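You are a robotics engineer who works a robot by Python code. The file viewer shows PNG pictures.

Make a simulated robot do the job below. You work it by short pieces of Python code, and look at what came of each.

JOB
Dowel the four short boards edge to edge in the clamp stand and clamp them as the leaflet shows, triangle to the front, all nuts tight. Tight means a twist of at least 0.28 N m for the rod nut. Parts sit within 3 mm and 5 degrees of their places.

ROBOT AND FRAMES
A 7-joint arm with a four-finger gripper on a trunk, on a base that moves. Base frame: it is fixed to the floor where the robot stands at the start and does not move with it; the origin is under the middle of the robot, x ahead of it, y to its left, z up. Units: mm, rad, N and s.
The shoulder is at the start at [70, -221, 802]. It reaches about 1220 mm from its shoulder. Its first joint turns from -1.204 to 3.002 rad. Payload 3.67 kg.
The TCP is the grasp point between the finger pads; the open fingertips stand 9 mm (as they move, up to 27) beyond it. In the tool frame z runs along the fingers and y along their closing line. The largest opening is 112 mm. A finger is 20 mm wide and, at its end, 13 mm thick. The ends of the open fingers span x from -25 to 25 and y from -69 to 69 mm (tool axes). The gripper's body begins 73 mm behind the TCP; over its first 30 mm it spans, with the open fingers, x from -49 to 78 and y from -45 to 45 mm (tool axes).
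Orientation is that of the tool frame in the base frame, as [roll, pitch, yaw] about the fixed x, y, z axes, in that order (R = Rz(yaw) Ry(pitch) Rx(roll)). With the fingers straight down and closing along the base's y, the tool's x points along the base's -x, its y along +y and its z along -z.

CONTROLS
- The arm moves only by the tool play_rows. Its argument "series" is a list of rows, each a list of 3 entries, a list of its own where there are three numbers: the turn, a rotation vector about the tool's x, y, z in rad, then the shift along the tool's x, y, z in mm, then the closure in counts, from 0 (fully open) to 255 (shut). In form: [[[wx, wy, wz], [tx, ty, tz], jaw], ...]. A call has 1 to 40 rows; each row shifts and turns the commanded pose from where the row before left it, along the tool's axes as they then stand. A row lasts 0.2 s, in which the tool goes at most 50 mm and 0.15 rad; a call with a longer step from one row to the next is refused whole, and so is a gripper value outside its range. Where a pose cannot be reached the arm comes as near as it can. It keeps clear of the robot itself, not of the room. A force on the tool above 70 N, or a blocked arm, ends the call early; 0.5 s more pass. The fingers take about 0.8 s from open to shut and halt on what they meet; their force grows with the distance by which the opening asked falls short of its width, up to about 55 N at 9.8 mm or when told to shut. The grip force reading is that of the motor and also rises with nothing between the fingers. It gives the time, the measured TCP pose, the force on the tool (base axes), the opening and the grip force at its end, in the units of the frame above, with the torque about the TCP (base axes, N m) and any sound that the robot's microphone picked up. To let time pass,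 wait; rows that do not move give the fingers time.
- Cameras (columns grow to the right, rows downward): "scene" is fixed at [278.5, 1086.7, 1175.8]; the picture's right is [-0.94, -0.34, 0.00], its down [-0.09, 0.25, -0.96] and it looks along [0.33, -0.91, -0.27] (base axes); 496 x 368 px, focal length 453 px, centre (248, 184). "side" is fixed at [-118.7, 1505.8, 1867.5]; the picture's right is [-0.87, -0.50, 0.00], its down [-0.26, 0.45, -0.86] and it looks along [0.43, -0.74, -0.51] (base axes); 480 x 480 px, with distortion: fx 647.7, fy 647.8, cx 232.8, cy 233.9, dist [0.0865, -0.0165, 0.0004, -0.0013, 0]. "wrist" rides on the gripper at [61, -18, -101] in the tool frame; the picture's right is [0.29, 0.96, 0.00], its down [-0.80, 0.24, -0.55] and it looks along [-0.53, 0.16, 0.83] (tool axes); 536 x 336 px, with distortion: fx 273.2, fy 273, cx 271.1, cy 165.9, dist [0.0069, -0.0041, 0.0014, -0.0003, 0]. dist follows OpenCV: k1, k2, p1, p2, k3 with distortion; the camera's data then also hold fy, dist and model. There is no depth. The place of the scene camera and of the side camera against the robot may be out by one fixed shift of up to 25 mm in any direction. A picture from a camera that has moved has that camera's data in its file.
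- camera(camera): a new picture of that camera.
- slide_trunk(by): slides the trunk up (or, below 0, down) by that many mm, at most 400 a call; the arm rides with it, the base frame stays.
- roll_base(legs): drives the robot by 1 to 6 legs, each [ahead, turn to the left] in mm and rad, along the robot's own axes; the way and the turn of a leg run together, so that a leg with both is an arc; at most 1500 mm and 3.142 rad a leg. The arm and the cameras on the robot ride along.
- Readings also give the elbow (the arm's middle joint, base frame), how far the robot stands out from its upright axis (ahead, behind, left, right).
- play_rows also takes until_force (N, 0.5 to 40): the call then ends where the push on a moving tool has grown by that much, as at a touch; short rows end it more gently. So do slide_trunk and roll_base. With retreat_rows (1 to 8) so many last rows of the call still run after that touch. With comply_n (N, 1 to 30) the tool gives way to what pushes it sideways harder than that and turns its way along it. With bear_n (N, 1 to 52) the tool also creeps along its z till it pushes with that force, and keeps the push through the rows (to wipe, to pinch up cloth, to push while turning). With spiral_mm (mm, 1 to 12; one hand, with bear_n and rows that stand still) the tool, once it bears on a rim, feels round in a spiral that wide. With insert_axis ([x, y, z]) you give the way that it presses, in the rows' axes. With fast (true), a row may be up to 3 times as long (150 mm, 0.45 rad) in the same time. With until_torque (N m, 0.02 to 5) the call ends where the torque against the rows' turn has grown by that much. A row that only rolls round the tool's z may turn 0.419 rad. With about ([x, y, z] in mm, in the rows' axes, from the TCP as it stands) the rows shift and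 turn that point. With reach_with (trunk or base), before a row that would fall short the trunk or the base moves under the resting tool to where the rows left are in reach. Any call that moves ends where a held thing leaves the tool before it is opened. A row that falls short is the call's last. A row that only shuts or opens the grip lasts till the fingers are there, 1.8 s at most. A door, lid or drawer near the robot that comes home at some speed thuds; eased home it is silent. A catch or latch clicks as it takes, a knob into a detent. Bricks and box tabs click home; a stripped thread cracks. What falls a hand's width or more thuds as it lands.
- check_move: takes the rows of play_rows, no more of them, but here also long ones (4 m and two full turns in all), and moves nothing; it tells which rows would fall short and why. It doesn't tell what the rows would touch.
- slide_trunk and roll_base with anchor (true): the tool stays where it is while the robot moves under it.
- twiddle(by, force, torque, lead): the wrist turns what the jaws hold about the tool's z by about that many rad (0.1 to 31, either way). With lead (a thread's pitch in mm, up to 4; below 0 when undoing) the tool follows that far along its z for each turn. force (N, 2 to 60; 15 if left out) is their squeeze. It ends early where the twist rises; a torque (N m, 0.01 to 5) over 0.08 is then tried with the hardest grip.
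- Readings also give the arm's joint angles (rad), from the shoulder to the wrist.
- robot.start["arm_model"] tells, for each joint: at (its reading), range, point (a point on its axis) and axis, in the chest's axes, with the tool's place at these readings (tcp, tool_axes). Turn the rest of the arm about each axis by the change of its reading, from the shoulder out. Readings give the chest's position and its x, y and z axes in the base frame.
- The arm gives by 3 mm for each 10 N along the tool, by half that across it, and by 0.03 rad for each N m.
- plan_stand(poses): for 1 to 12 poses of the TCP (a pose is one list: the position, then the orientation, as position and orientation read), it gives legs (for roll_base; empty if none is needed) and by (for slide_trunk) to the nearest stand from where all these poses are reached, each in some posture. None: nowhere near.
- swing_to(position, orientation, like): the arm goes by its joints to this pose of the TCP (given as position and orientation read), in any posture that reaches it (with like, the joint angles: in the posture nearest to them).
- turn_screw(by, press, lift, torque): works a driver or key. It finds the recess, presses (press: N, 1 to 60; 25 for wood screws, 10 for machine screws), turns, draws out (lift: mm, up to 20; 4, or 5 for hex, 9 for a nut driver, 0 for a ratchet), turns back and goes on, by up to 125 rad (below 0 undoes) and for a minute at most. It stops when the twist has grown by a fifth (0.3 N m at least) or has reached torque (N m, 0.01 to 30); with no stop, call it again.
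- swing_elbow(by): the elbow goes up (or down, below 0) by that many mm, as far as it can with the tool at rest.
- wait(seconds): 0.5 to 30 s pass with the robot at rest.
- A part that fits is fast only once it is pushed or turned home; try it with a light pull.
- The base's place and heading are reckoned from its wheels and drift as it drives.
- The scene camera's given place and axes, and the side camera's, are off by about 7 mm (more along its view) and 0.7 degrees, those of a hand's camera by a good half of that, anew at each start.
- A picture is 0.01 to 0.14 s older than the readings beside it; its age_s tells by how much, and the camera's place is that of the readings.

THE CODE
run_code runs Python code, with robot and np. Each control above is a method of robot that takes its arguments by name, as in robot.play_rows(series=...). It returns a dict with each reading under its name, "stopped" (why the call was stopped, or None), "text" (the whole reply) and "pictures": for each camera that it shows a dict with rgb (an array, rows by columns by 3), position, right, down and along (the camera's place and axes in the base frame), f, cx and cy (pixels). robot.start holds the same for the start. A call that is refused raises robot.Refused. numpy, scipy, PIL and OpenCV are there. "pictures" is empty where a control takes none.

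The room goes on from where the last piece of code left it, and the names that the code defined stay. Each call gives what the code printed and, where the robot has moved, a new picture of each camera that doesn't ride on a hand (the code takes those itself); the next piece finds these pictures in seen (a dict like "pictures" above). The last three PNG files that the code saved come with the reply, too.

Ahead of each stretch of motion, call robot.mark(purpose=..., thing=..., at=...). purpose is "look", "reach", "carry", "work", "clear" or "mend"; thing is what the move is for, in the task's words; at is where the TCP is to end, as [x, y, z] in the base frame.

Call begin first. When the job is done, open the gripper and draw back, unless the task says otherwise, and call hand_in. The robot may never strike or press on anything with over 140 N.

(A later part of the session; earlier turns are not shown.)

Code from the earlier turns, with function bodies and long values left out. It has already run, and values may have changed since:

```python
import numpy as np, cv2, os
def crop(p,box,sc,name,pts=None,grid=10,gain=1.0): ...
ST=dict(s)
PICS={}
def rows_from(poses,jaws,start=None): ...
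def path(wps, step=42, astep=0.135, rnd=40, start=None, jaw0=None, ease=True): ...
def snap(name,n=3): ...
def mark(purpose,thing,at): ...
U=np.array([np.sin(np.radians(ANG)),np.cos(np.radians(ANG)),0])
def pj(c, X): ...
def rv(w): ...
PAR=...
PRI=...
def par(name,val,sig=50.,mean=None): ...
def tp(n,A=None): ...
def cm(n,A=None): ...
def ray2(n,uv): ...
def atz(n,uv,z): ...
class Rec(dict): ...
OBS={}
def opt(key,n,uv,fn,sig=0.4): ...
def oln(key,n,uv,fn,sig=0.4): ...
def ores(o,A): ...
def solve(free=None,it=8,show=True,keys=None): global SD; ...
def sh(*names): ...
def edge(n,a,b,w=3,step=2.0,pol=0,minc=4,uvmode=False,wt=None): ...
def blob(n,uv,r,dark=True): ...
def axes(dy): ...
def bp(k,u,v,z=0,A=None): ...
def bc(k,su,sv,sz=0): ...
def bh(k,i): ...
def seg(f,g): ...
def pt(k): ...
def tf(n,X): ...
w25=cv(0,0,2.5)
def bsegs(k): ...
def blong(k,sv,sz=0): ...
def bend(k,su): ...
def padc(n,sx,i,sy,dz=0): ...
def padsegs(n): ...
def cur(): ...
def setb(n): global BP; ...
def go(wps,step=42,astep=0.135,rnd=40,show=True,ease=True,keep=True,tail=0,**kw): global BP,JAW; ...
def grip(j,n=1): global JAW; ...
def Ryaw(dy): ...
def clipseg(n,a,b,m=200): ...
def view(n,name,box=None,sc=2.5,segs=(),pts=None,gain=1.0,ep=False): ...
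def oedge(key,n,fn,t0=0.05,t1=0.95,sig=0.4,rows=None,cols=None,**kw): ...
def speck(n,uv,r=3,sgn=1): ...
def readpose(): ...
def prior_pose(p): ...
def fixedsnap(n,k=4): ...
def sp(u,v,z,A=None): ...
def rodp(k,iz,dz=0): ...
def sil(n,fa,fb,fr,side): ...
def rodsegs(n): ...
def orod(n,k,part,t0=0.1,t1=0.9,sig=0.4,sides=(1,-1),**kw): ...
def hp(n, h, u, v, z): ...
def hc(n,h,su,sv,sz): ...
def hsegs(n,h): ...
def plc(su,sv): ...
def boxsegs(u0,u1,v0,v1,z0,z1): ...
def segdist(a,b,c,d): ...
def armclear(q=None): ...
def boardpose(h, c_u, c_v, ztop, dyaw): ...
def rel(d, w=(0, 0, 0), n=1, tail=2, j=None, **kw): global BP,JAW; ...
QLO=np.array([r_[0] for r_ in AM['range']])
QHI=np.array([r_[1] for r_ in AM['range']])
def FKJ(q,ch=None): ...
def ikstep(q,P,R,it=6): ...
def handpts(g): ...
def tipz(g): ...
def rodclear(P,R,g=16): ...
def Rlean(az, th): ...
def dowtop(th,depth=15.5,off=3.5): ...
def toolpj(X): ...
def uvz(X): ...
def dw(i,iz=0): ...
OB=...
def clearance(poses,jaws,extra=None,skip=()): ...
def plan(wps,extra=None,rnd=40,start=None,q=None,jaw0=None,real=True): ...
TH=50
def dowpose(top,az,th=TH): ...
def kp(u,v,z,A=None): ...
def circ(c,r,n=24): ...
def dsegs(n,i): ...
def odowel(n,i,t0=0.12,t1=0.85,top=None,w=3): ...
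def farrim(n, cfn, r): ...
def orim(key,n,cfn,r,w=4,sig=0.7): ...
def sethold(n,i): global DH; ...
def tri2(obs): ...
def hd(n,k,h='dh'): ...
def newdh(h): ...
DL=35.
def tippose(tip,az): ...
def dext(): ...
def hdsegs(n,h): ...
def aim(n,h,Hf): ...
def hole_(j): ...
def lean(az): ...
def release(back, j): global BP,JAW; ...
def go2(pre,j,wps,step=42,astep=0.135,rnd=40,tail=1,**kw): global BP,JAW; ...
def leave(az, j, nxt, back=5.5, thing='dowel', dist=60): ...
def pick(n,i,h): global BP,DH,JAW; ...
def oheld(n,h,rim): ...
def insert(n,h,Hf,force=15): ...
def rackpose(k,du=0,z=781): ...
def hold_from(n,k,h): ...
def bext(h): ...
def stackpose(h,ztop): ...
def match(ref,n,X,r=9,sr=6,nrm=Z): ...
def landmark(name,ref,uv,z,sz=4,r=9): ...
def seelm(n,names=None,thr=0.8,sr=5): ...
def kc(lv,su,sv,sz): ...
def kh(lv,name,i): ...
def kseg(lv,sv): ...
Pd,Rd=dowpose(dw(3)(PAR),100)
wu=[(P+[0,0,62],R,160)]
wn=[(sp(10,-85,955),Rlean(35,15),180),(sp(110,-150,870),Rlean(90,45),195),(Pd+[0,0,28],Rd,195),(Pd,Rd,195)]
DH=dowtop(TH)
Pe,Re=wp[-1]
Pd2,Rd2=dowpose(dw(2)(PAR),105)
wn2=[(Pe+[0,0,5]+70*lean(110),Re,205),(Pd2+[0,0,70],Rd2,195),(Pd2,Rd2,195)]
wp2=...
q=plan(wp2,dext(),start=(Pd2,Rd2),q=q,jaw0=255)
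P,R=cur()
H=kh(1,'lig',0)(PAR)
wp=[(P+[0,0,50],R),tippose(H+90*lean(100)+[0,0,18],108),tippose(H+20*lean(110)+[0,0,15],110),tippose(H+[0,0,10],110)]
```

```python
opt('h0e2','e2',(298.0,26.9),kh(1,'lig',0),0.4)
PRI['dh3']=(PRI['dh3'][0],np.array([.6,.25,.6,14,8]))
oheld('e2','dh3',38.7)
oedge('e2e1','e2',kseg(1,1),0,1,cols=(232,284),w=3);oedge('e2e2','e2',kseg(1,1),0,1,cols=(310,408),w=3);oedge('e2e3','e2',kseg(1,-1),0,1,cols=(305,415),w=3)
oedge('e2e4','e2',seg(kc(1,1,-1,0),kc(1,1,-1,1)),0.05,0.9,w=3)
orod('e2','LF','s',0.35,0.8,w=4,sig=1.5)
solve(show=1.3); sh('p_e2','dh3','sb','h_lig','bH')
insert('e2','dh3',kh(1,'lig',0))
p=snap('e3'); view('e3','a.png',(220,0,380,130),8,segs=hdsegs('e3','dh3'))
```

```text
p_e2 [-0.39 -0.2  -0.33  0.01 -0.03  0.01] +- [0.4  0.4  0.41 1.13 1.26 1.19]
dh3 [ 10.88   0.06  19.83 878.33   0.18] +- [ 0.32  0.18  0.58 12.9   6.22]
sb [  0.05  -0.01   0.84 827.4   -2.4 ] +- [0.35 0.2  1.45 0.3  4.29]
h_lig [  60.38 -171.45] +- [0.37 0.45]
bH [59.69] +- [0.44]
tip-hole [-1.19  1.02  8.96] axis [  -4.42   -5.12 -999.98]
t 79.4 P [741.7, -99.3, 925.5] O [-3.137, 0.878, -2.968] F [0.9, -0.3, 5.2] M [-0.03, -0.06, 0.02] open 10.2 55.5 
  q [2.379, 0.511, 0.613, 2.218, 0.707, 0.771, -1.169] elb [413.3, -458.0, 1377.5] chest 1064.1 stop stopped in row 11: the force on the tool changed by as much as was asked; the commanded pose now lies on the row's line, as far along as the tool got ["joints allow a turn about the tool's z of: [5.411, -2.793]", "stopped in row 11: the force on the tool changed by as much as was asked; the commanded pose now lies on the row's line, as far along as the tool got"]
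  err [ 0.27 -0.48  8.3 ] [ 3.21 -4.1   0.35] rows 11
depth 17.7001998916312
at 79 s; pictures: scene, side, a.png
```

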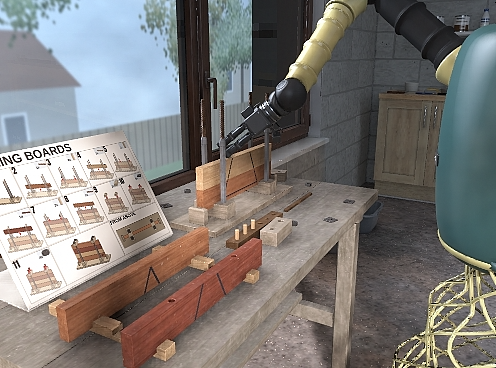

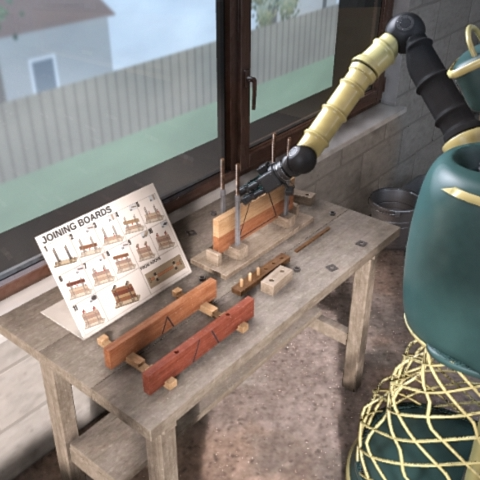

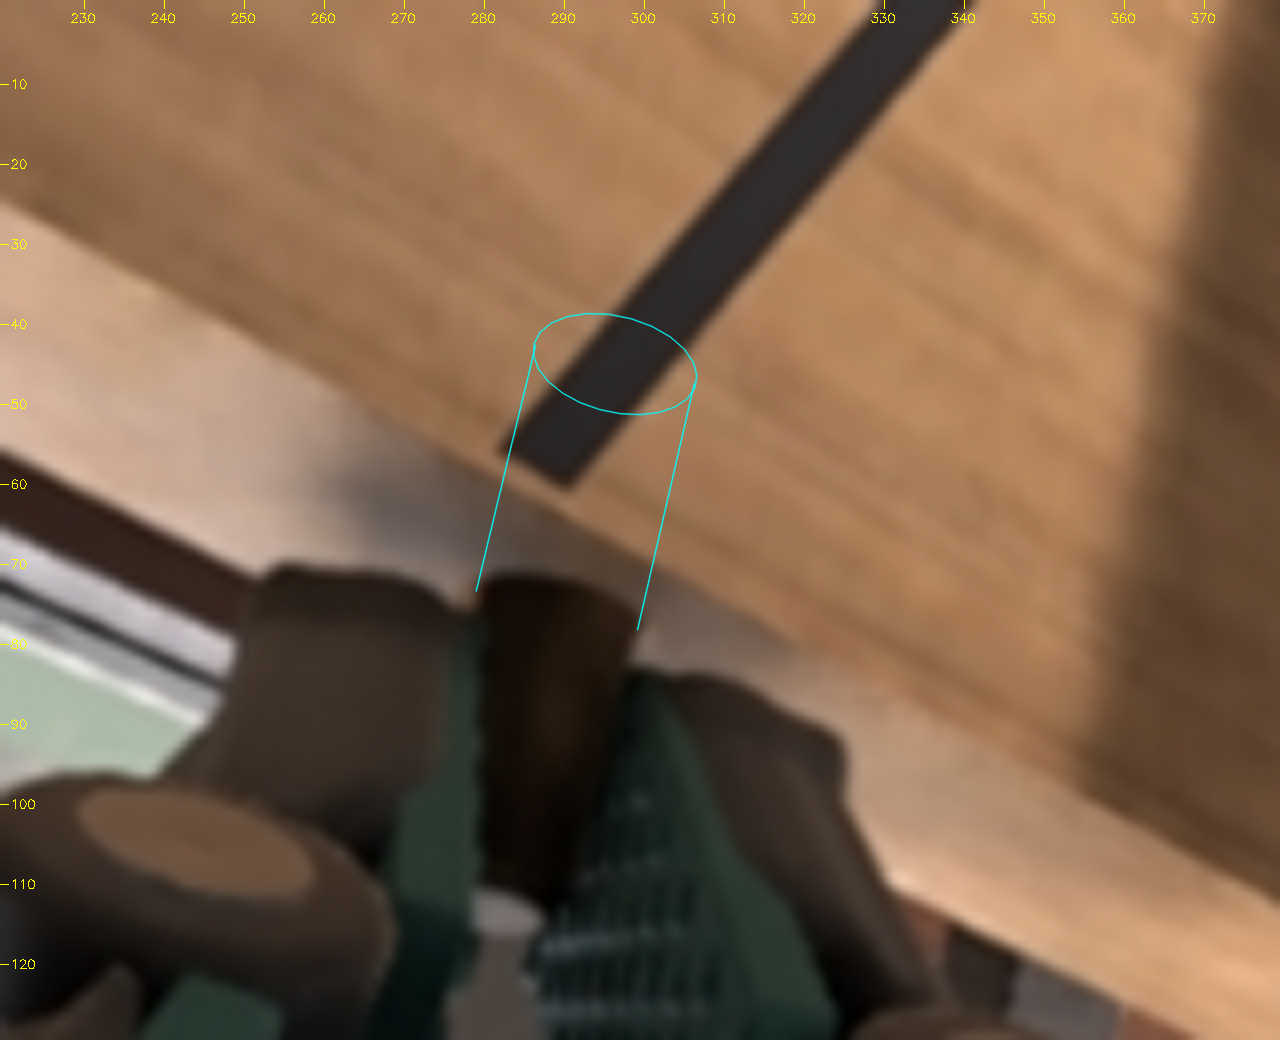

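```python
def plan(wps,extra=None,rnd=40,start=None,q=None,jaw0=None,real=True):
    poses,jaws=path(wps,step=15,astep=0.06,rnd=rnd,ease=False,start=start,jaw0=jaw0)
    print('clear',clearance(poses,jaws,extra),'of',len(poses))
    q=np.array(ST['joint angles'] if q is None else q); a=1e9; Q=[]
    for P,R in poses:
        q=ikstep(q,P,R,2); a=min(a,min(armclear(q).values())); Q.append(q)
    Q=np.array(Q); print('arm',a,'margins',np.minimum(Q-QLO,QHI-Q).min(0),'end',q)
    if real and start is None:
        poses,jaws=path(wps,step=100,astep=0.3,rnd=rnd,ease=False); print(robot.check_move(series=rows_from(poses,jaws))['text'])
    return q
OB['d0']=(55,66,-5,5,887,905)
P,R=cur()
wl=[(P+[0,0,22]+8*lean(110),R,214),(P+[0,0,26]+60*lean(105),R,205)]
Pd,Rd=dowpose(dw(2)(PAR),100)
wn=[(Pd+[0,0,90]-20*U,Rd,195),(Pd+[0,0,28],Rd,195),(Pd,Rd,195)]
q=plan(wl+wn,jaw0=214,rnd=30,real=False)
def tippose2(tip,az,th): 
    t,dn=DH; R=Rlean(az,th); return np.array(tip)-R@(t+DL*dn),R
H=kh(1,'lig',1)(PAR)
wp2=[(Pd+[0,0,55],Rd),tippose2(sp(70,-100,850),108,42),tippose2(sp(-120,-92,900),125,42),tippose(sp(-205,-62,908),133),tippose(H+18*lean(135)+[0,0,14],135),tippose(H+[0,0,10],135)]
q=plan(wp2,dext(),start=(Pd,Rd),q=q,jaw0=255)
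poses,jaws=path(wl+wn+wp2,step=100,astep=0.3,rnd=20,ease=False); print(robot.check_move(series=rows_from(poses,jaws))['text'])
```

```text
clear {'stack': (15.5, 0), 'caul1': (13.6, 21), 'table': (26.1, 21), 'd0': (1.0, 0), 'LB': (34.9, 0), 'LF': (32.1, 7)} of 22
arm 186 margins [0.51 0.52 1.76 0.13 2.05 0.73 1.81] end [ 2.08  0.12  0.76  2.29  0.7   1.27 -0.67]
clear {'stack': (10.1, 35), 'caul1': (25.8, 0), 'table': (21.1, 0), 'RB': (14.1, 35), 'RF': (7.9, 26)} of 36
arm 197 margins [-0.03  0.53  1.77  0.1   1.91  0.74  1.03] end [ 2.81  0.8  -0.02  2.17  0.84 -0.05 -1.96]
every row is in reach
at 79 s; pictures: scene, side
```

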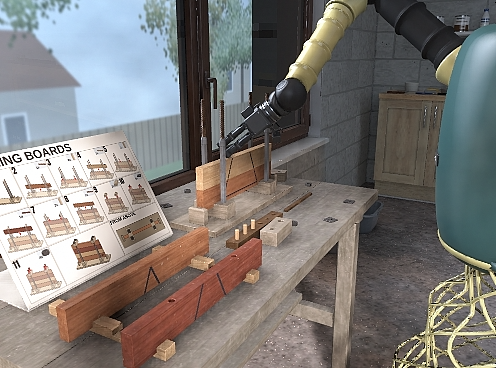

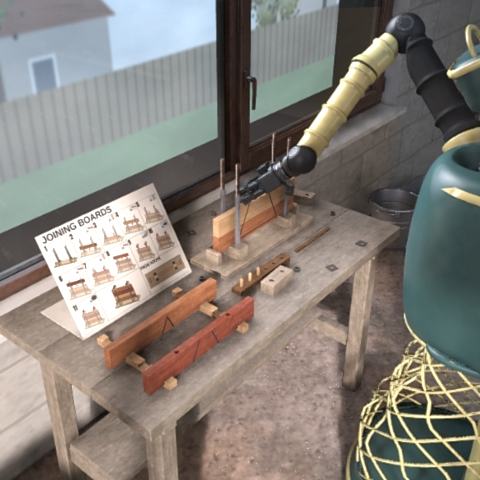

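```python
mark('clear','dowel',wl[-1][0])
go2(release(1.4,214),214,wl,step=28,rnd=15,tail=0)
mark('reach','dowel',Pd)
go(wn,step=38,rnd=30,tail=1)
p=snap('f1')
view('f1','a.png',segs=sum([dsegs('f1',i) for i in(0,1,2)],[])+[hole_(0)(PAR),kseg(1,-1)(PAR),kseg(0,-1)(PAR)])
```

```text
t 81.3 P [682.1, -104.0, 954.1] O [-3.139, 0.878, -2.97] F [-0.3, -0.1, 0.2] M [0.0, -0.05, -0.01] open 21.1 0.0 
  q [2.48, 0.546, 0.611, 2.351, 0.744, 0.817, -1.155] elb [372.4, -474.3, 1404.1] chest 1063.4 stop None ["joints allow a turn about the tool's z of: [5.411, -2.967]"]
  err [0.29 0.11 2.41] [ 0.35 -0.25  0.39] rows 6
t 83.5 P [617.0, 37.9, 784.0] O [-3.138, 0.868, -3.139] F [-0.1, -0.3, -0.4] M [0.01, -0.01, -0.01] open 26.4 0.1 
  q [2.086, 0.117, 0.757, 2.295, 0.703, 1.264, -0.668] elb [533.5, -256.8, 1298.2] chest 1064.2 stop None ["joints allow a turn about the tool's z of: [5.76, -1.396]"]
  err [-0.87  1.31  1.04] [-2.69  3.89  5.89] rows 10
at 83 s; pictures: scene, side, a.png
```

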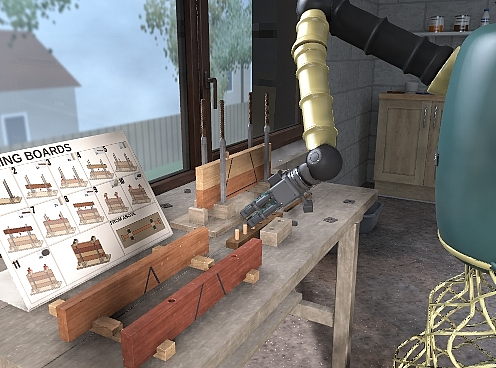

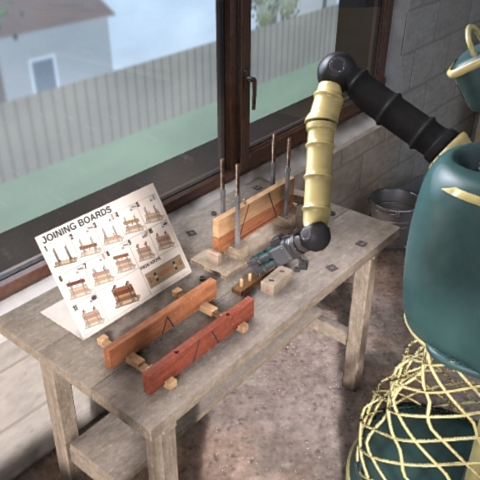

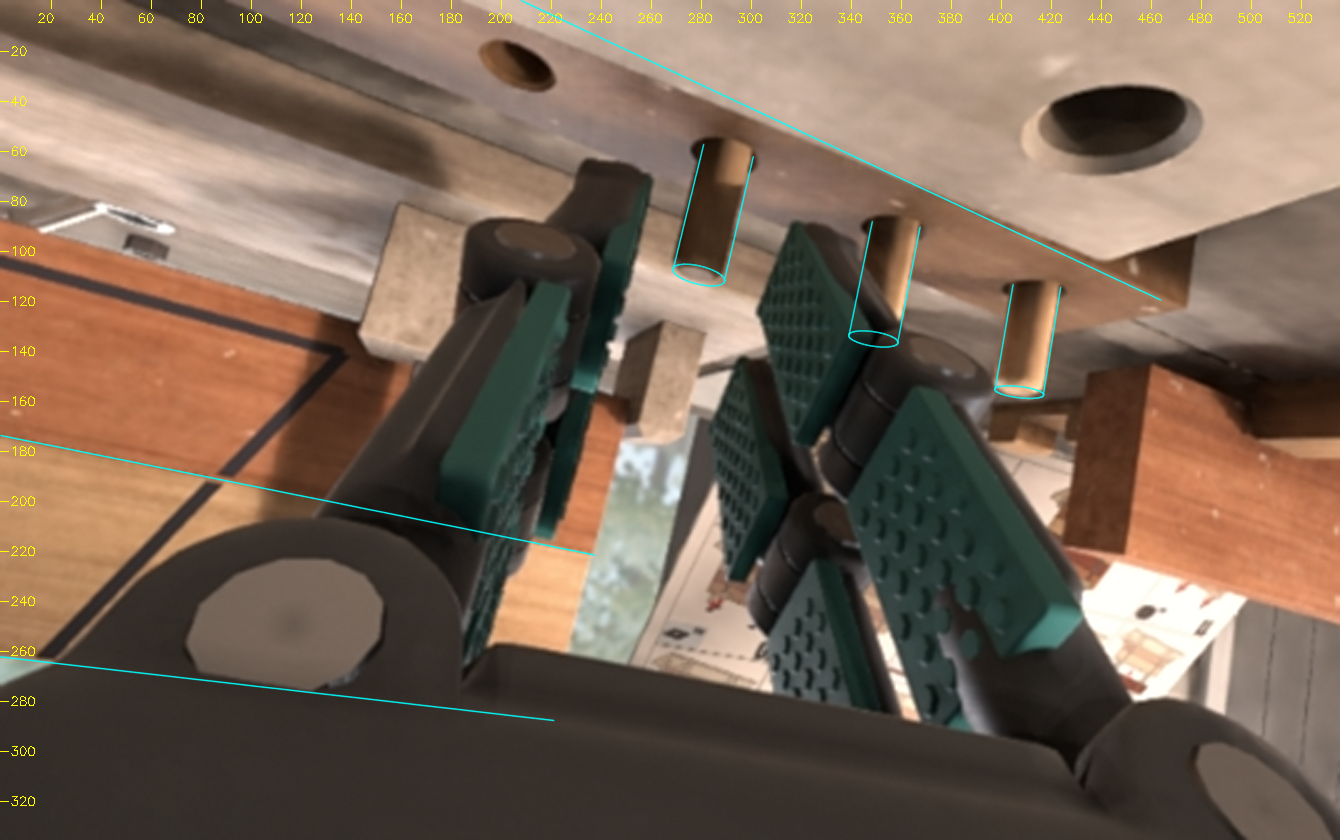

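```python
for i in(0,2): odowel('f1',i,w=3,t1=0.75)
oedge('f1s1','f1',kseg(0,-1),0,1,cols=(6,75),w=3);oedge('f1s2','f1',kseg(0,-1),0,1,cols=(212,234),w=3)
oedge('f1s3','f1',seg(kc(0,1,-1,0),kc(0,1,-1,1)),0.05,0.55,w=3); oedge('f1s4','f1',seg(kc(1,1,-1,0),kc(1,1,-1,1)),0.5,0.95,w=3)
opt('dwf1_2','f1',pj(cm('f1'),dw(2)(PAR))[0],dw(2),30)
# the empty socket of the dowel before
def sock(n,i,uv,r=13):
    c,ax=blob(n,uv,r); print('socket',c-uv,c-pj(cm(n),dw(i,1)(PAR))[0]); opt('sock%s%d'%(n,i),n,uv,dw(i,1),1.0)
sock('f1',3,np.array(w25(517,65))); sock('e1',4,np.array(w25(521,75))); sock('c1',5,np.array(w25(543,144)),10)
solve(show=1.3); sh('p_f1','sb','dz')
pick('f1',2,'dh4')
P,R=cur(); H=kh(1,'lig',1)(PAR)
wp=[(P+[0,0,55],R),tippose2(sp(70,-105,850),108,43),tippose2(sp(-120,-106,900),125,43),tippose(sp(-208,-66,908),133),tippose(H+18*lean(135)+[0,0,14],135),tippose(H+[0,0,10],135)]
plan(wp,dext());
```

```text
socket [-0.23  0.27] [-2.45  2.19]
socket [-0.02 -0.03] [-0.98  3.65]
socket [-0.51  0.58] [-0.54  3.38]
p_f1 [ 0.38  0.57 -0.18  0.59 -0.29  1.15] +- [0.38 0.27 0.28 1.05 1.22 1.11]
sb [ -0.01  -0.06   0.97 827.4   -1.03] +- [0.34 0.2  1.45 0.29 4.23]
dz [761.3  736.98   4.89] +- [0.34 0.4  0.03]
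trim [ 0.48 -1.39  1.06]
t 84.1 P [618.5, 36.1, 784.3] O [3.141, 0.868, -3.141] F [-1.0, 1.0, 0.4] M [0.09, 0.03, 0.0] open 10.0 55.0 
  q [2.087, 0.122, 0.756, 2.295, 0.7, 1.26, -0.668] elb [534.2, -259.4, 1297.8] chest 1064.2 stop None ["joints allow a turn about the tool's z of: [5.76, -1.396]"]
held (array([10.88,  0.  , 19.72]), array([0.76, 0.  , 0.65]))
clear {'stack': (10.1, 36), 'caul1': (25.6, 0), 'table': (20.9, 0), 'RB': (13.8, 36), 'RF': (20.5, 26)} of 37
arm 196 margins [-0.04  0.53  1.77  0.07  1.99  0.76  1.1 ] end [ 2.81  0.78 -0.02  2.17  0.77 -0.05 -1.89]
every row is in reach
at 84 s; pictures: scene, side
```

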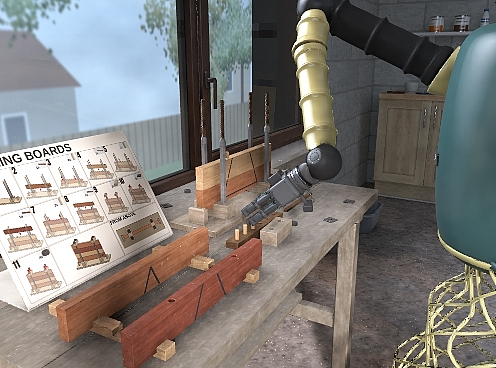

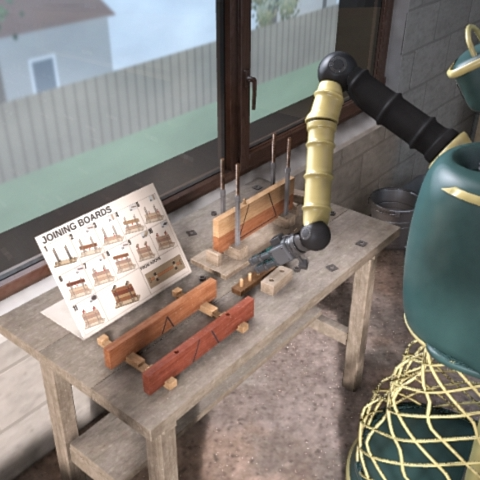

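```python
mark('carry','dowel',tippose(H-[0,0,17.5],135)[0])
go(wp,step=33,astep=0.1,tail=1)
p=snap('f2')
view('f2','a.png',segs=hdsegs('f2','dh4')+rodsegs('f2')+circ(H,5.2)+[kseg(1,1)(PAR),kseg(1,-1)(PAR)])
crop(PICS['f2'],(220,0,380,110),8,'c.png')
```

```text
t 89.8 P [699.0, -332.0, 951.8] O [3.141, 0.869, -2.546] F [0.1, 0.3, -0.1] M [0.01, -0.01, -0.01] open 10.0 54.9 
  q [2.361, 1.356, 0.77, 2.173, 1.487, 0.613, -2.883] elb [184.3, -725.3, 1140.1] chest 1063.4 stop None ["joints allow a turn about the tool's z of: [5.76, 0.0]"]
  err [-2.02 -1.63 -1.21] [-0.1   0.71 -7.53] rows 20
at 90 s; pictures: scene, side, a.png, c.png
```

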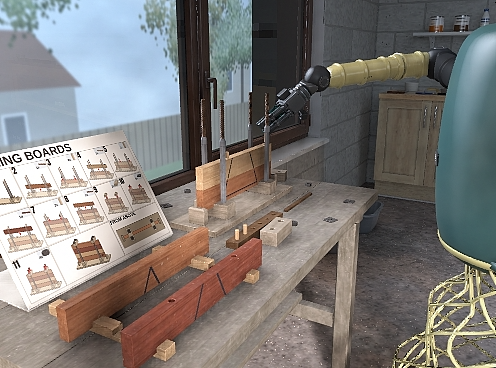

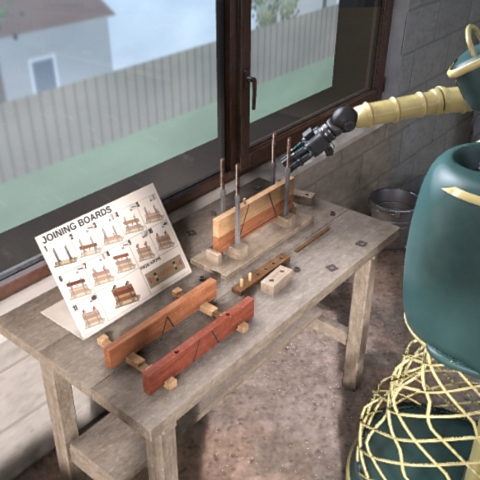

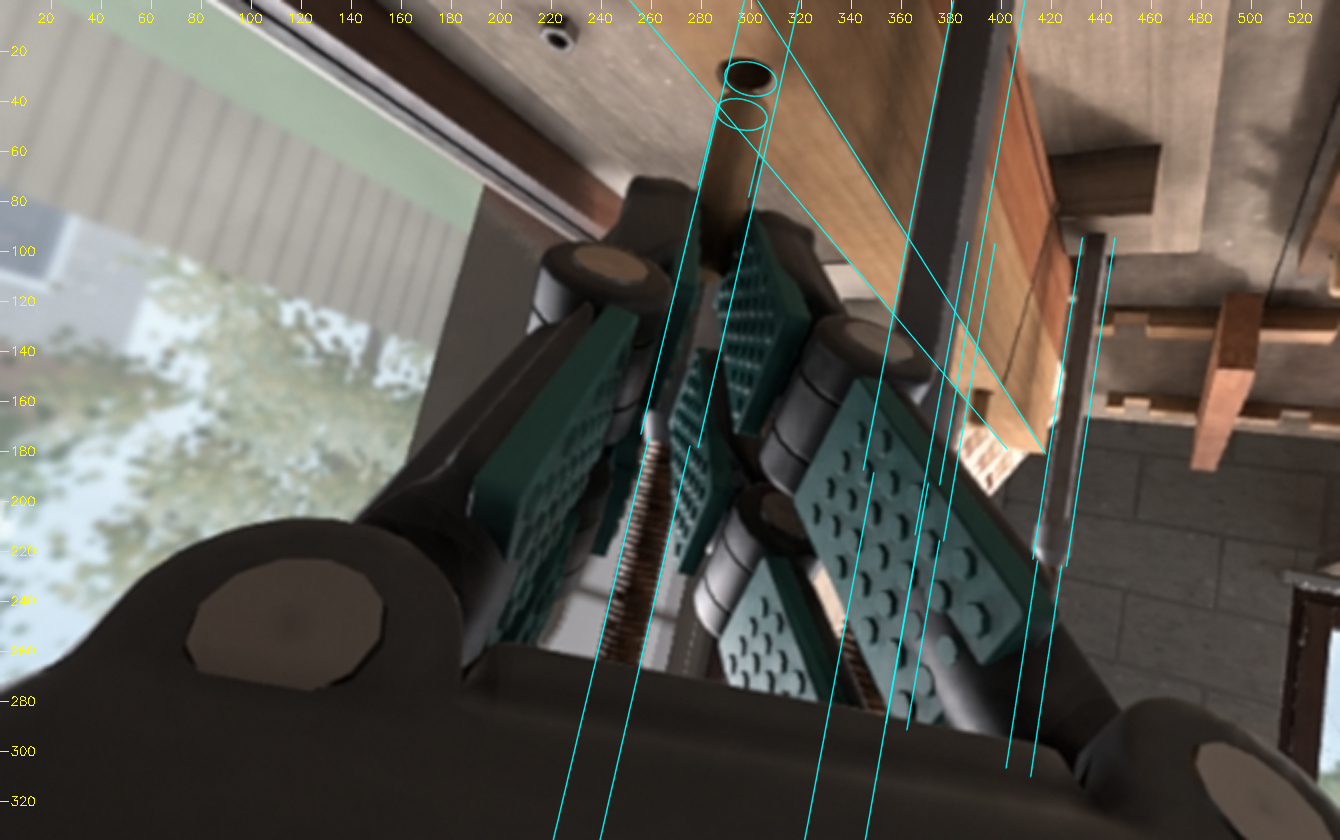

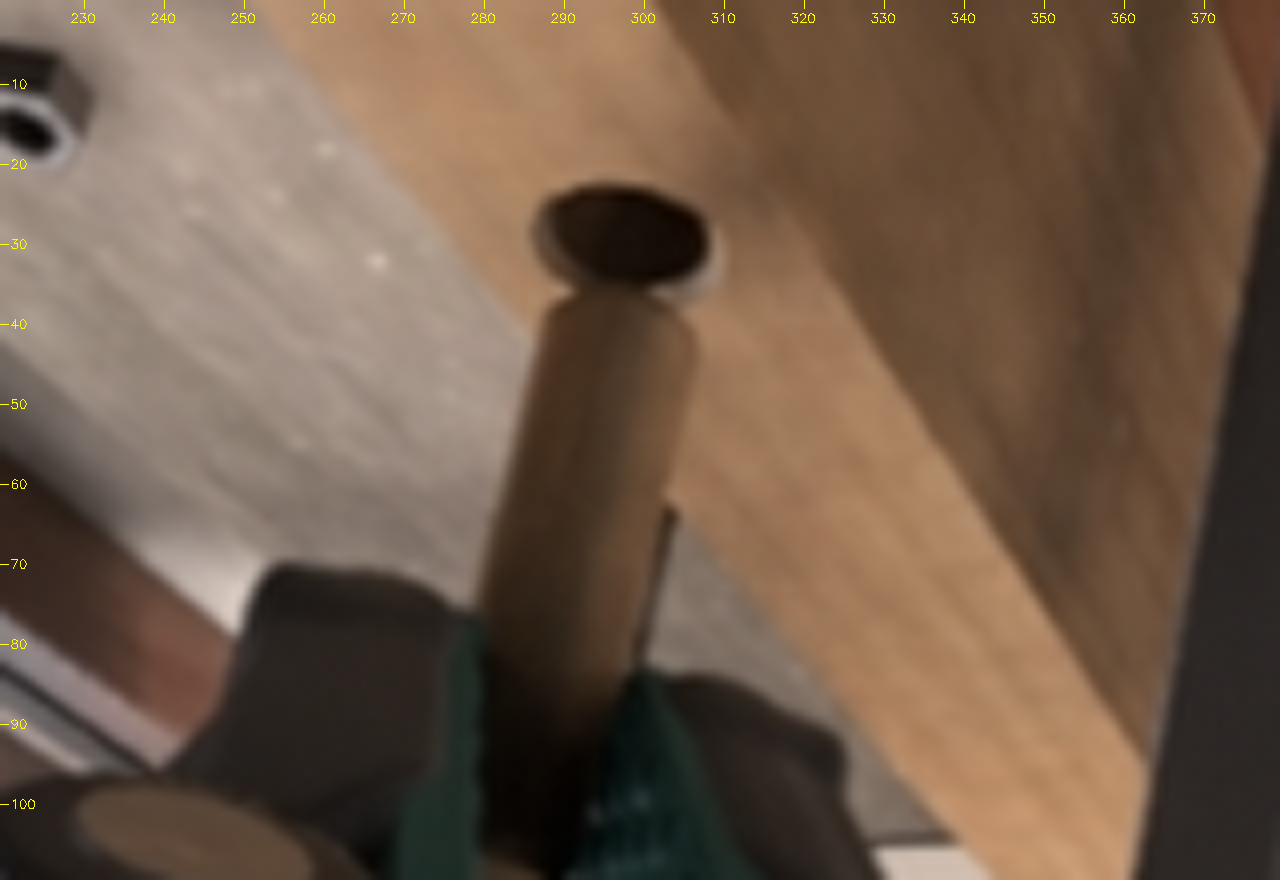

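```python
for k in ('sockf13','socke14','sockc15'): OBS.pop(k)
def dhprior(h,n):
    m=PRI[h][0].copy(); PRI[h]=(m,np.array([3,.25,3,14,8])); hz=np.array([np.cos(m[3]*1e-3),0,-np.sin(m[3]*1e-3)]); dn=np.array([np.sin(m[3]*1e-3),0,np.cos(m[3]*1e-3)])
    OBS['pr'+h]=('f',n,None,lambda A:np.array([(A[h][:3]-m[:3])@hz/0.55,(A[h][:3]-m[:3])@dn/1.0]),1.0)
dhprior('dh4','f2')
opt('h1f2','f2',(298.0,30.2),kh(1,'lig',1),0.4)
oheld('f2','dh4',35.4)
oedge('f2e1','f2',kseg(1,1),0,1,cols=(258,284),w=3);oedge('f2e2','f2',kseg(1,1),0,1,cols=(308,355),w=3);oedge('f2e3','f2',kseg(1,-1),0,1,cols=(325,360),w=3)
orod('f2','RF','s',0.45,0.75,w=4,sig=1.5); orod('f2','LF','s',0.1,0.85,w=3,sig=1.2); orod('f2','RB','t',0.1,0.5,w=4,sig=1.0)
solve(show=1.3); sh('p_f2','dh4','sb','h_lig','bH')
insert('f2','dh4',kh(1,'lig',1),force=12)
p=snap('f3'); view('f3','a.png',(220,0,380,130),8,segs=hdsegs('f3','dh4'))
```

```text
res rodf2RFs1 (np.float64(-2.01), np.float64(0.23))
  res rodf2RFs-1 (np.float64(1.87), np.float64(0.22))
  res rodf2LFs1 (np.float64(-0.98), np.float64(1.94))
p_f2 [-0.47  0.27  0.16  0.41  0.34  0.15] +- [0.39 0.44 0.41 1.19 1.25 1.11]
dh4 [ 12.12   0.14  20.24 873.87  -2.84] +- [ 0.33  0.18  0.63 13.31  6.36]
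sb [ -0.13  -0.03   1.65 827.44  -0.01] +- [0.29 0.18 1.11 0.29 3.99]
h_lig [  60.44 -171.61] +- [0.36 0.39]
bH [59.58] +- [0.4]
tip-hole [-3.02 -1.58  7.44] axis [  -3.14   -3.92 -999.99]
t 92.5 P [702.0, -330.9, 928.5] O [3.135, 0.874, -2.546] F [-0.7, -0.2, 3.0] M [0.02, 0.01, 0.02] open 10.0 54.8 
  q [2.328, 1.347, 0.747, 2.168, 1.442, 0.562, -2.862] elb [190.9, -722.6, 1138.7] chest 1063.3 stop stopped in row 10: the force on the tool changed by as much as was asked; the commanded pose now lies on the row's line, as far along as the tool got ["joints allow a turn about the tool's z of: [5.76, -0.175]", "stopped in row 10: the force on the tool changed by as much as was asked; the commanded pose now lies on the row's line, as far along as the tool got"]
  err [ 0.55 -0.68  9.88] [ 4.67 -2.47  2.03] rows 10
depth 16.12126098965325
at 92 s; pictures: scene, side, a.png
```

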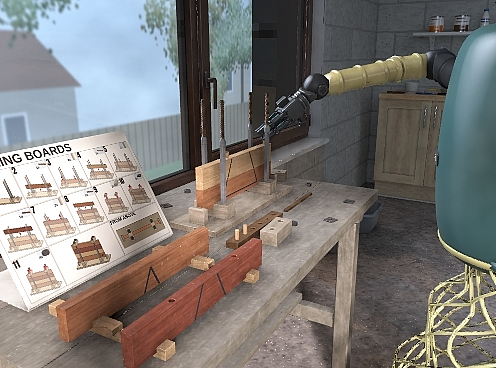

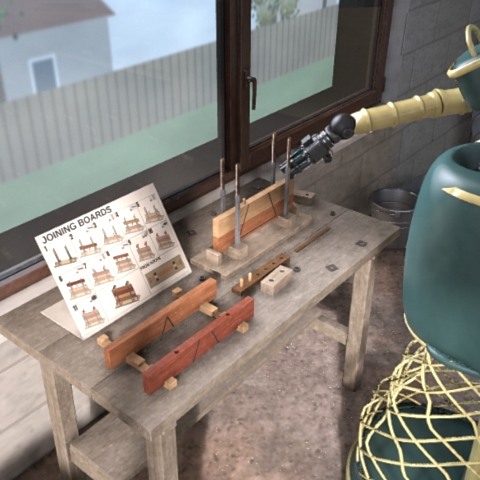

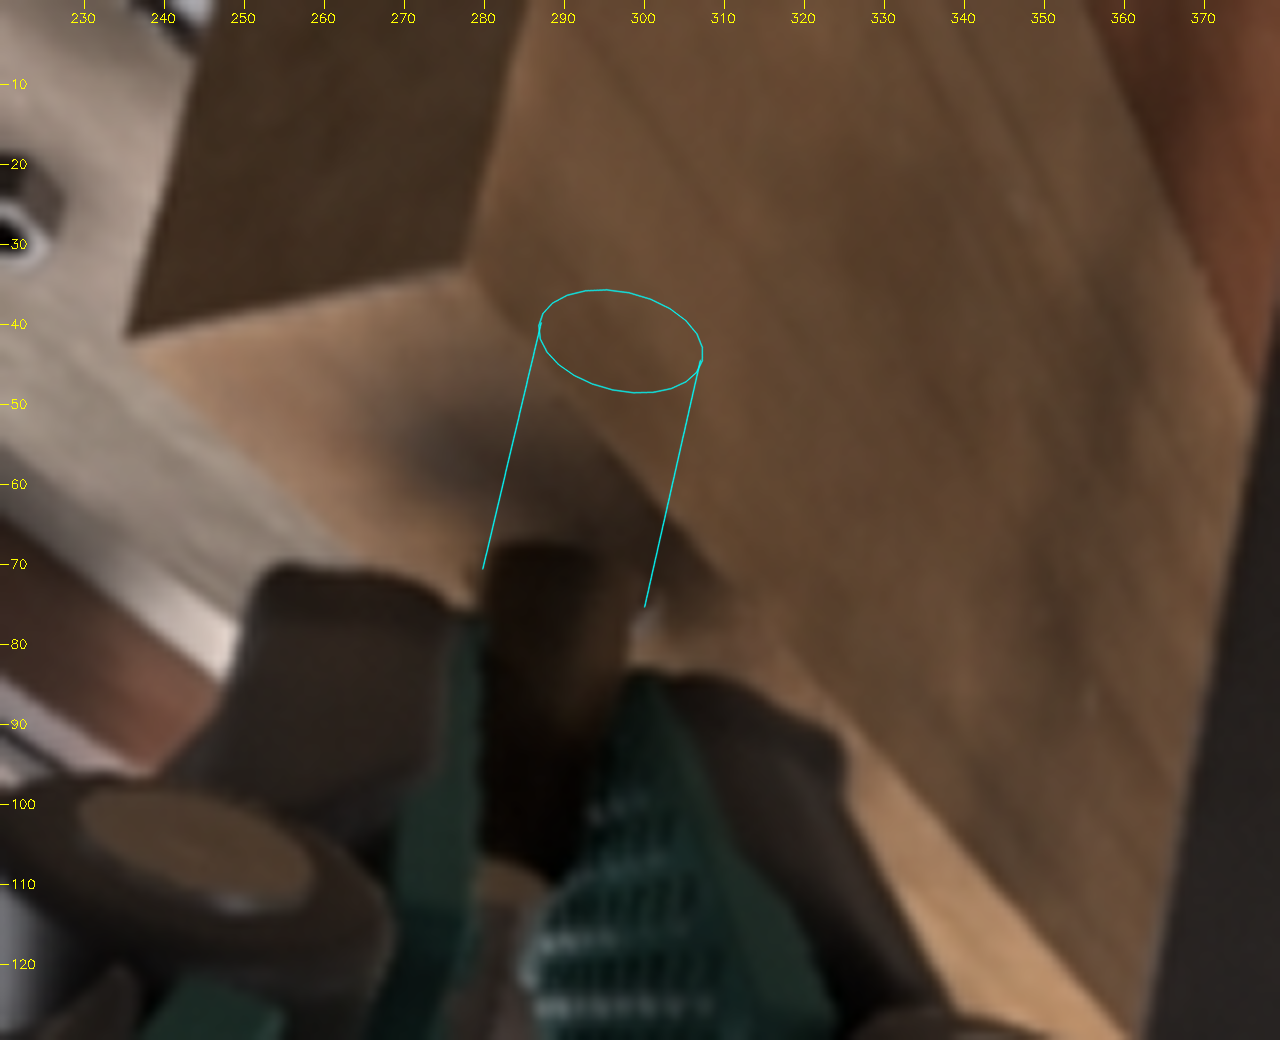

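```python
for k in('rodf2RFs1','rodf2RFs-1','rodf2LFs1'): OBS.pop(k)
OB['d1']=(-177,-166,-5,5,887,905)
P,R=cur()
wl=[(P+[0,0,22]+8*lean(135),R,214),(P+[0,0,28]+60*lean(130),R,205)]
Pg,Rg=rackpose('red',z=782)
wn=[(sp(-150,-135,965),Rlean(105,30),190),(sp(150,-185,940),Rlean(50,10),160),(Pg-35*U+[0,0,105],Rg,140)]
plan(wl+wn+[(Pg+[0,0,50],Rg,145),(Pg,Rg,150)],jaw0=214,rnd=50);
```

```text
clear {'stack': (18.5, 0), 'red': (0.0, 65), 'table': (36.3, 66), 'd1': (1.1, 0), 'RB': (18.3, 0), 'RF': (19.6, 2)} of 67
arm 199 margins [0.5  0.05 1.42 0.08 0.69 0.76 0.05] end [ 1.95 -0.35  1.05  1.37  2.12  1.06  0.08]
every row is in reach
at 92 s; pictures: scene, side
```

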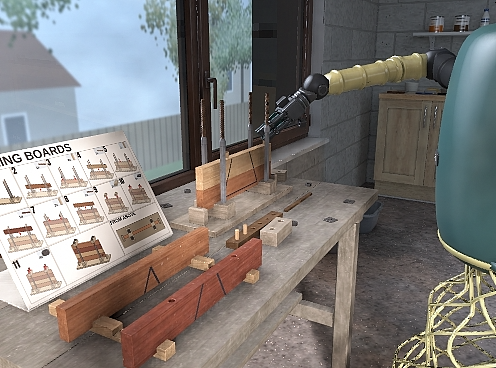

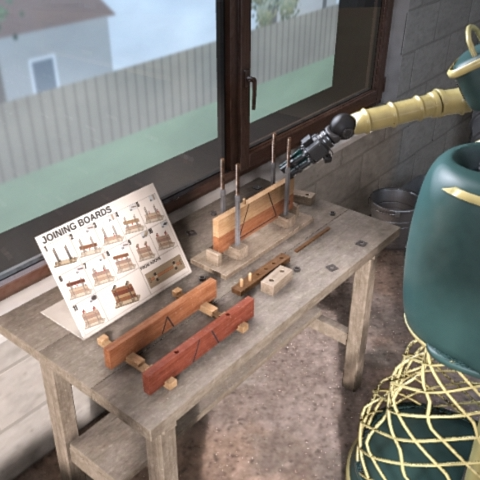

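```python
mark('clear','dowel',wl[-1][0])
go2(release(0.8,214),214,wl,step=25,rnd=15,tail=0)
mark('reach','third board',Pg)
go(wn,step=45,rnd=70,tail=1)
p=snap('g1'); fixedsnap('g1')
allb=sum([bsegs(k) for k in('red','top')],[])
view('g1','a.png',segs=allb,pts=[bh('red',0)(PAR),bh('red',1)(PAR)])
crop(PICS['Sg1'],(185,125,285,215),12,'b.png')
```

```text
t 94.2 P [649.4, -360.0, 957.5] O [3.131, 0.872, -2.548] F [0.8, 0.2, 0.1] M [-0.03, 0.0, -0.01] open 21.2 0.1 
  q [2.435, 1.529, 0.771, 2.25, 1.517, 0.733, -2.978] elb [120.2, -740.5, 1084.0] chest 1063.4 stop None ["joints allow a turn about the tool's z of: [5.934, 0.0]"]
  err [-1.28  0.71  0.67] [1.77 2.19 0.72] rows 6
t 99.3 P [586.2, 375.7, 886.0] O [-3.138, 0.004, 1.395] F [0.1, 0.3, -0.9] M [-0.01, 0.01, -0.01] open 49.8 0.0 
  q [2.077, -0.246, 1.141, 1.471, 2.178, 1.138, 0.073] elb [510.1, -60.8, 1295.4] chest 1064.5 stop None ["joints allow a turn about the tool's z of: [1.222, -3.142]"]
  err [ 0.59  1.49 -1.69] [-3.29  3.57  3.33] rows 24
at 99 s; pictures: scene, side, a.png, b.png
```

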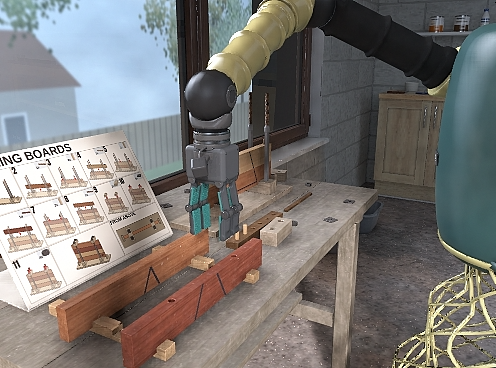

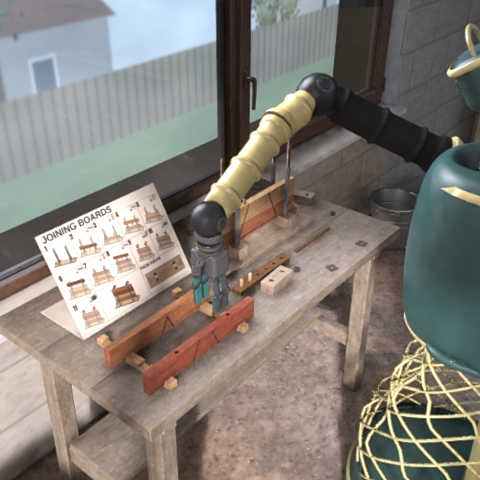

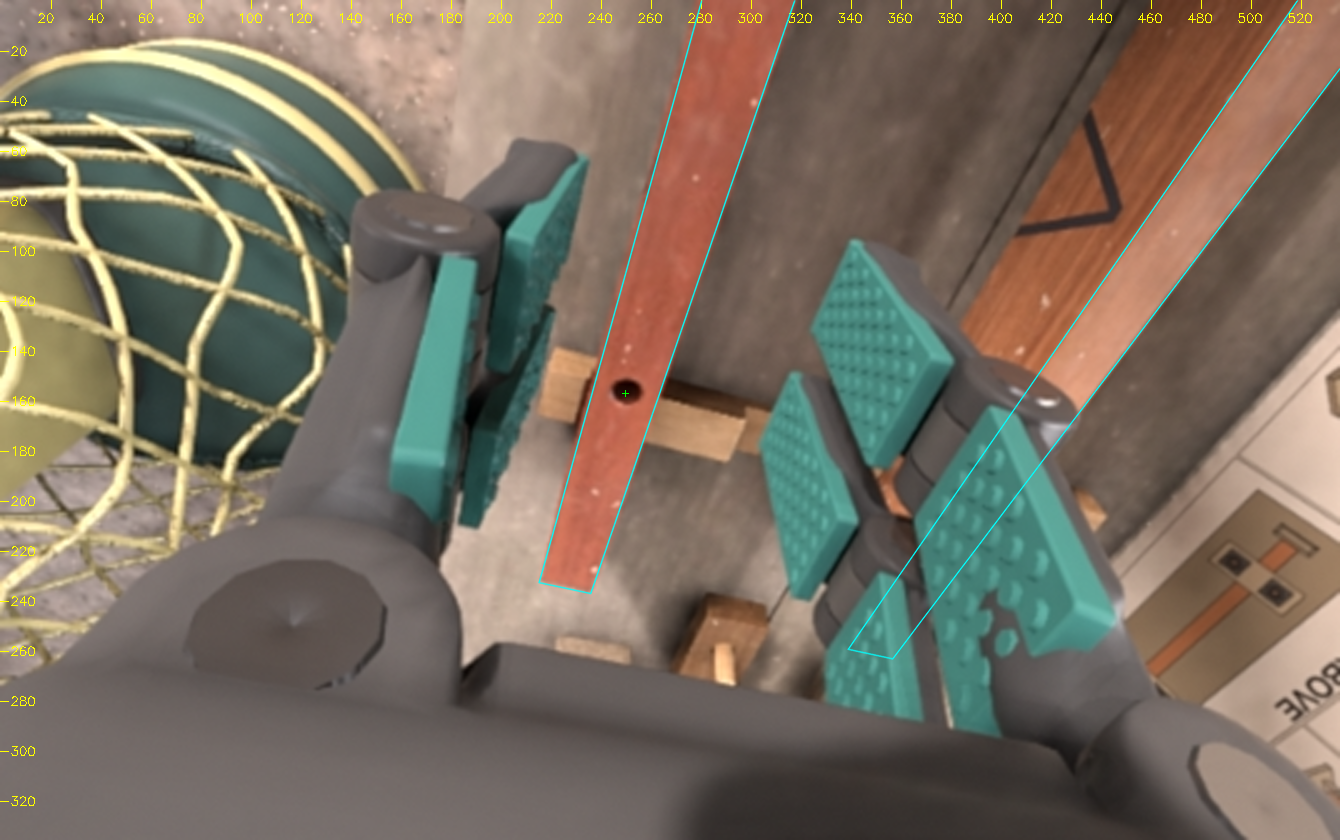

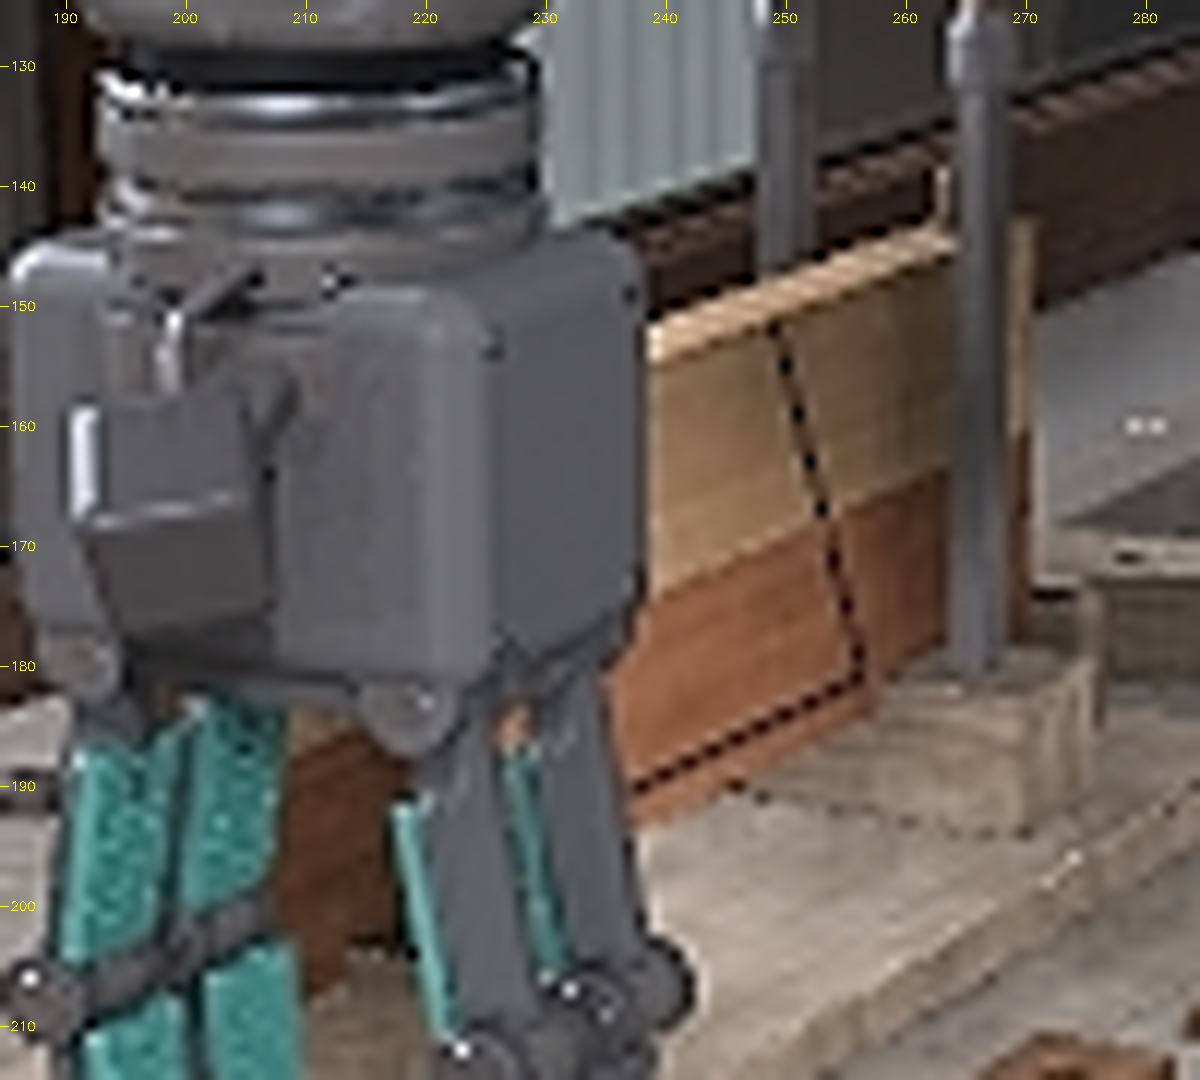

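```python
c,ax=blob('g1',w25(626,391),6); print(c,ax,w25(626,391)); opt('rh1g1','g1',c,bh('red',1),0.4)
oedge('g1e1','g1',blong('red',1),0,1,rows=(4,145),w=3);oedge('g1e1b','g1',blong('red',1),0,1,rows=(185,230),w=3);oedge('g1e2','g1',bend('red',-1),0.15,0.85,step=1,w=3)
oedge('g1e3','g1',blong('top',1),0,1,rows=(35,150),w=3)
def ptop(k): return lambda A:np.r_[A[k],A['bd'][0]]
opt('sp0g1','g1',speck('g1',w25(753,102)),ptop('sp0'),0.4); print(pj(cm('g1'),ptop('sp0')(PAR))*2.5)
c=speck('g1',w25(695,178)); par('sp3',atz('g1',c,PAR['bd'][0])[:2]); opt('sp3g1','g1',c,ptop('sp3'),0.4)
solve(show=1.3); sh('p_g1','red','h_red','bd')
setb('g1'); Pg,Rg=rackpose('red',z=782)
mark('reach','third board',Pg)
go([(Pg+[0,0,55],Rg,145),(Pg,Rg,160)],step=35,tail=1)
p=snap('g2')
view('g2','a.png',segs=allb,pts=[ptop('sp0')(PAR),ptop('sp3')(PAR)])
```

```text
[250.4  156.13] (9.713200569152832, 11.756158828735352) (250.1, 156.1)
[[750.44 104.35]]
p_g1 [-0.37 -0.48  0.25 -0.09 -0.12 -0.05] +- [0.3  0.35 0.36 1.19 1.18 1.13]
red [592.   408.46   0.93] +- [0.28 0.4  1.32]
h_red [ 95.75 -99.55] +- [0.44 0.37]
bd [787.14 399.87  21.98  58.89] +- [0.37 0.39 0.07 0.37]
t 101.3 P [593.2, 409.1, 783.1] O [3.138, 0.001, 1.39] F [-0.8, 0.3, 0.8] M [-0.01, 0.01, 0.0] open 42.6 0.1 
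  q [1.915, -0.33, 1.093, 1.372, 2.056, 1.096, 0.113] elb [526.3, -23.1, 1210.8] chest 1063.8 stop None ["joints allow a turn about the tool's z of: [2.967, -3.142]"]
  err [0.75 0.88 1.61] [-0.58 -3.26 -1.54] rows 7
at 101 s; pictures: scene, side, a.png
```

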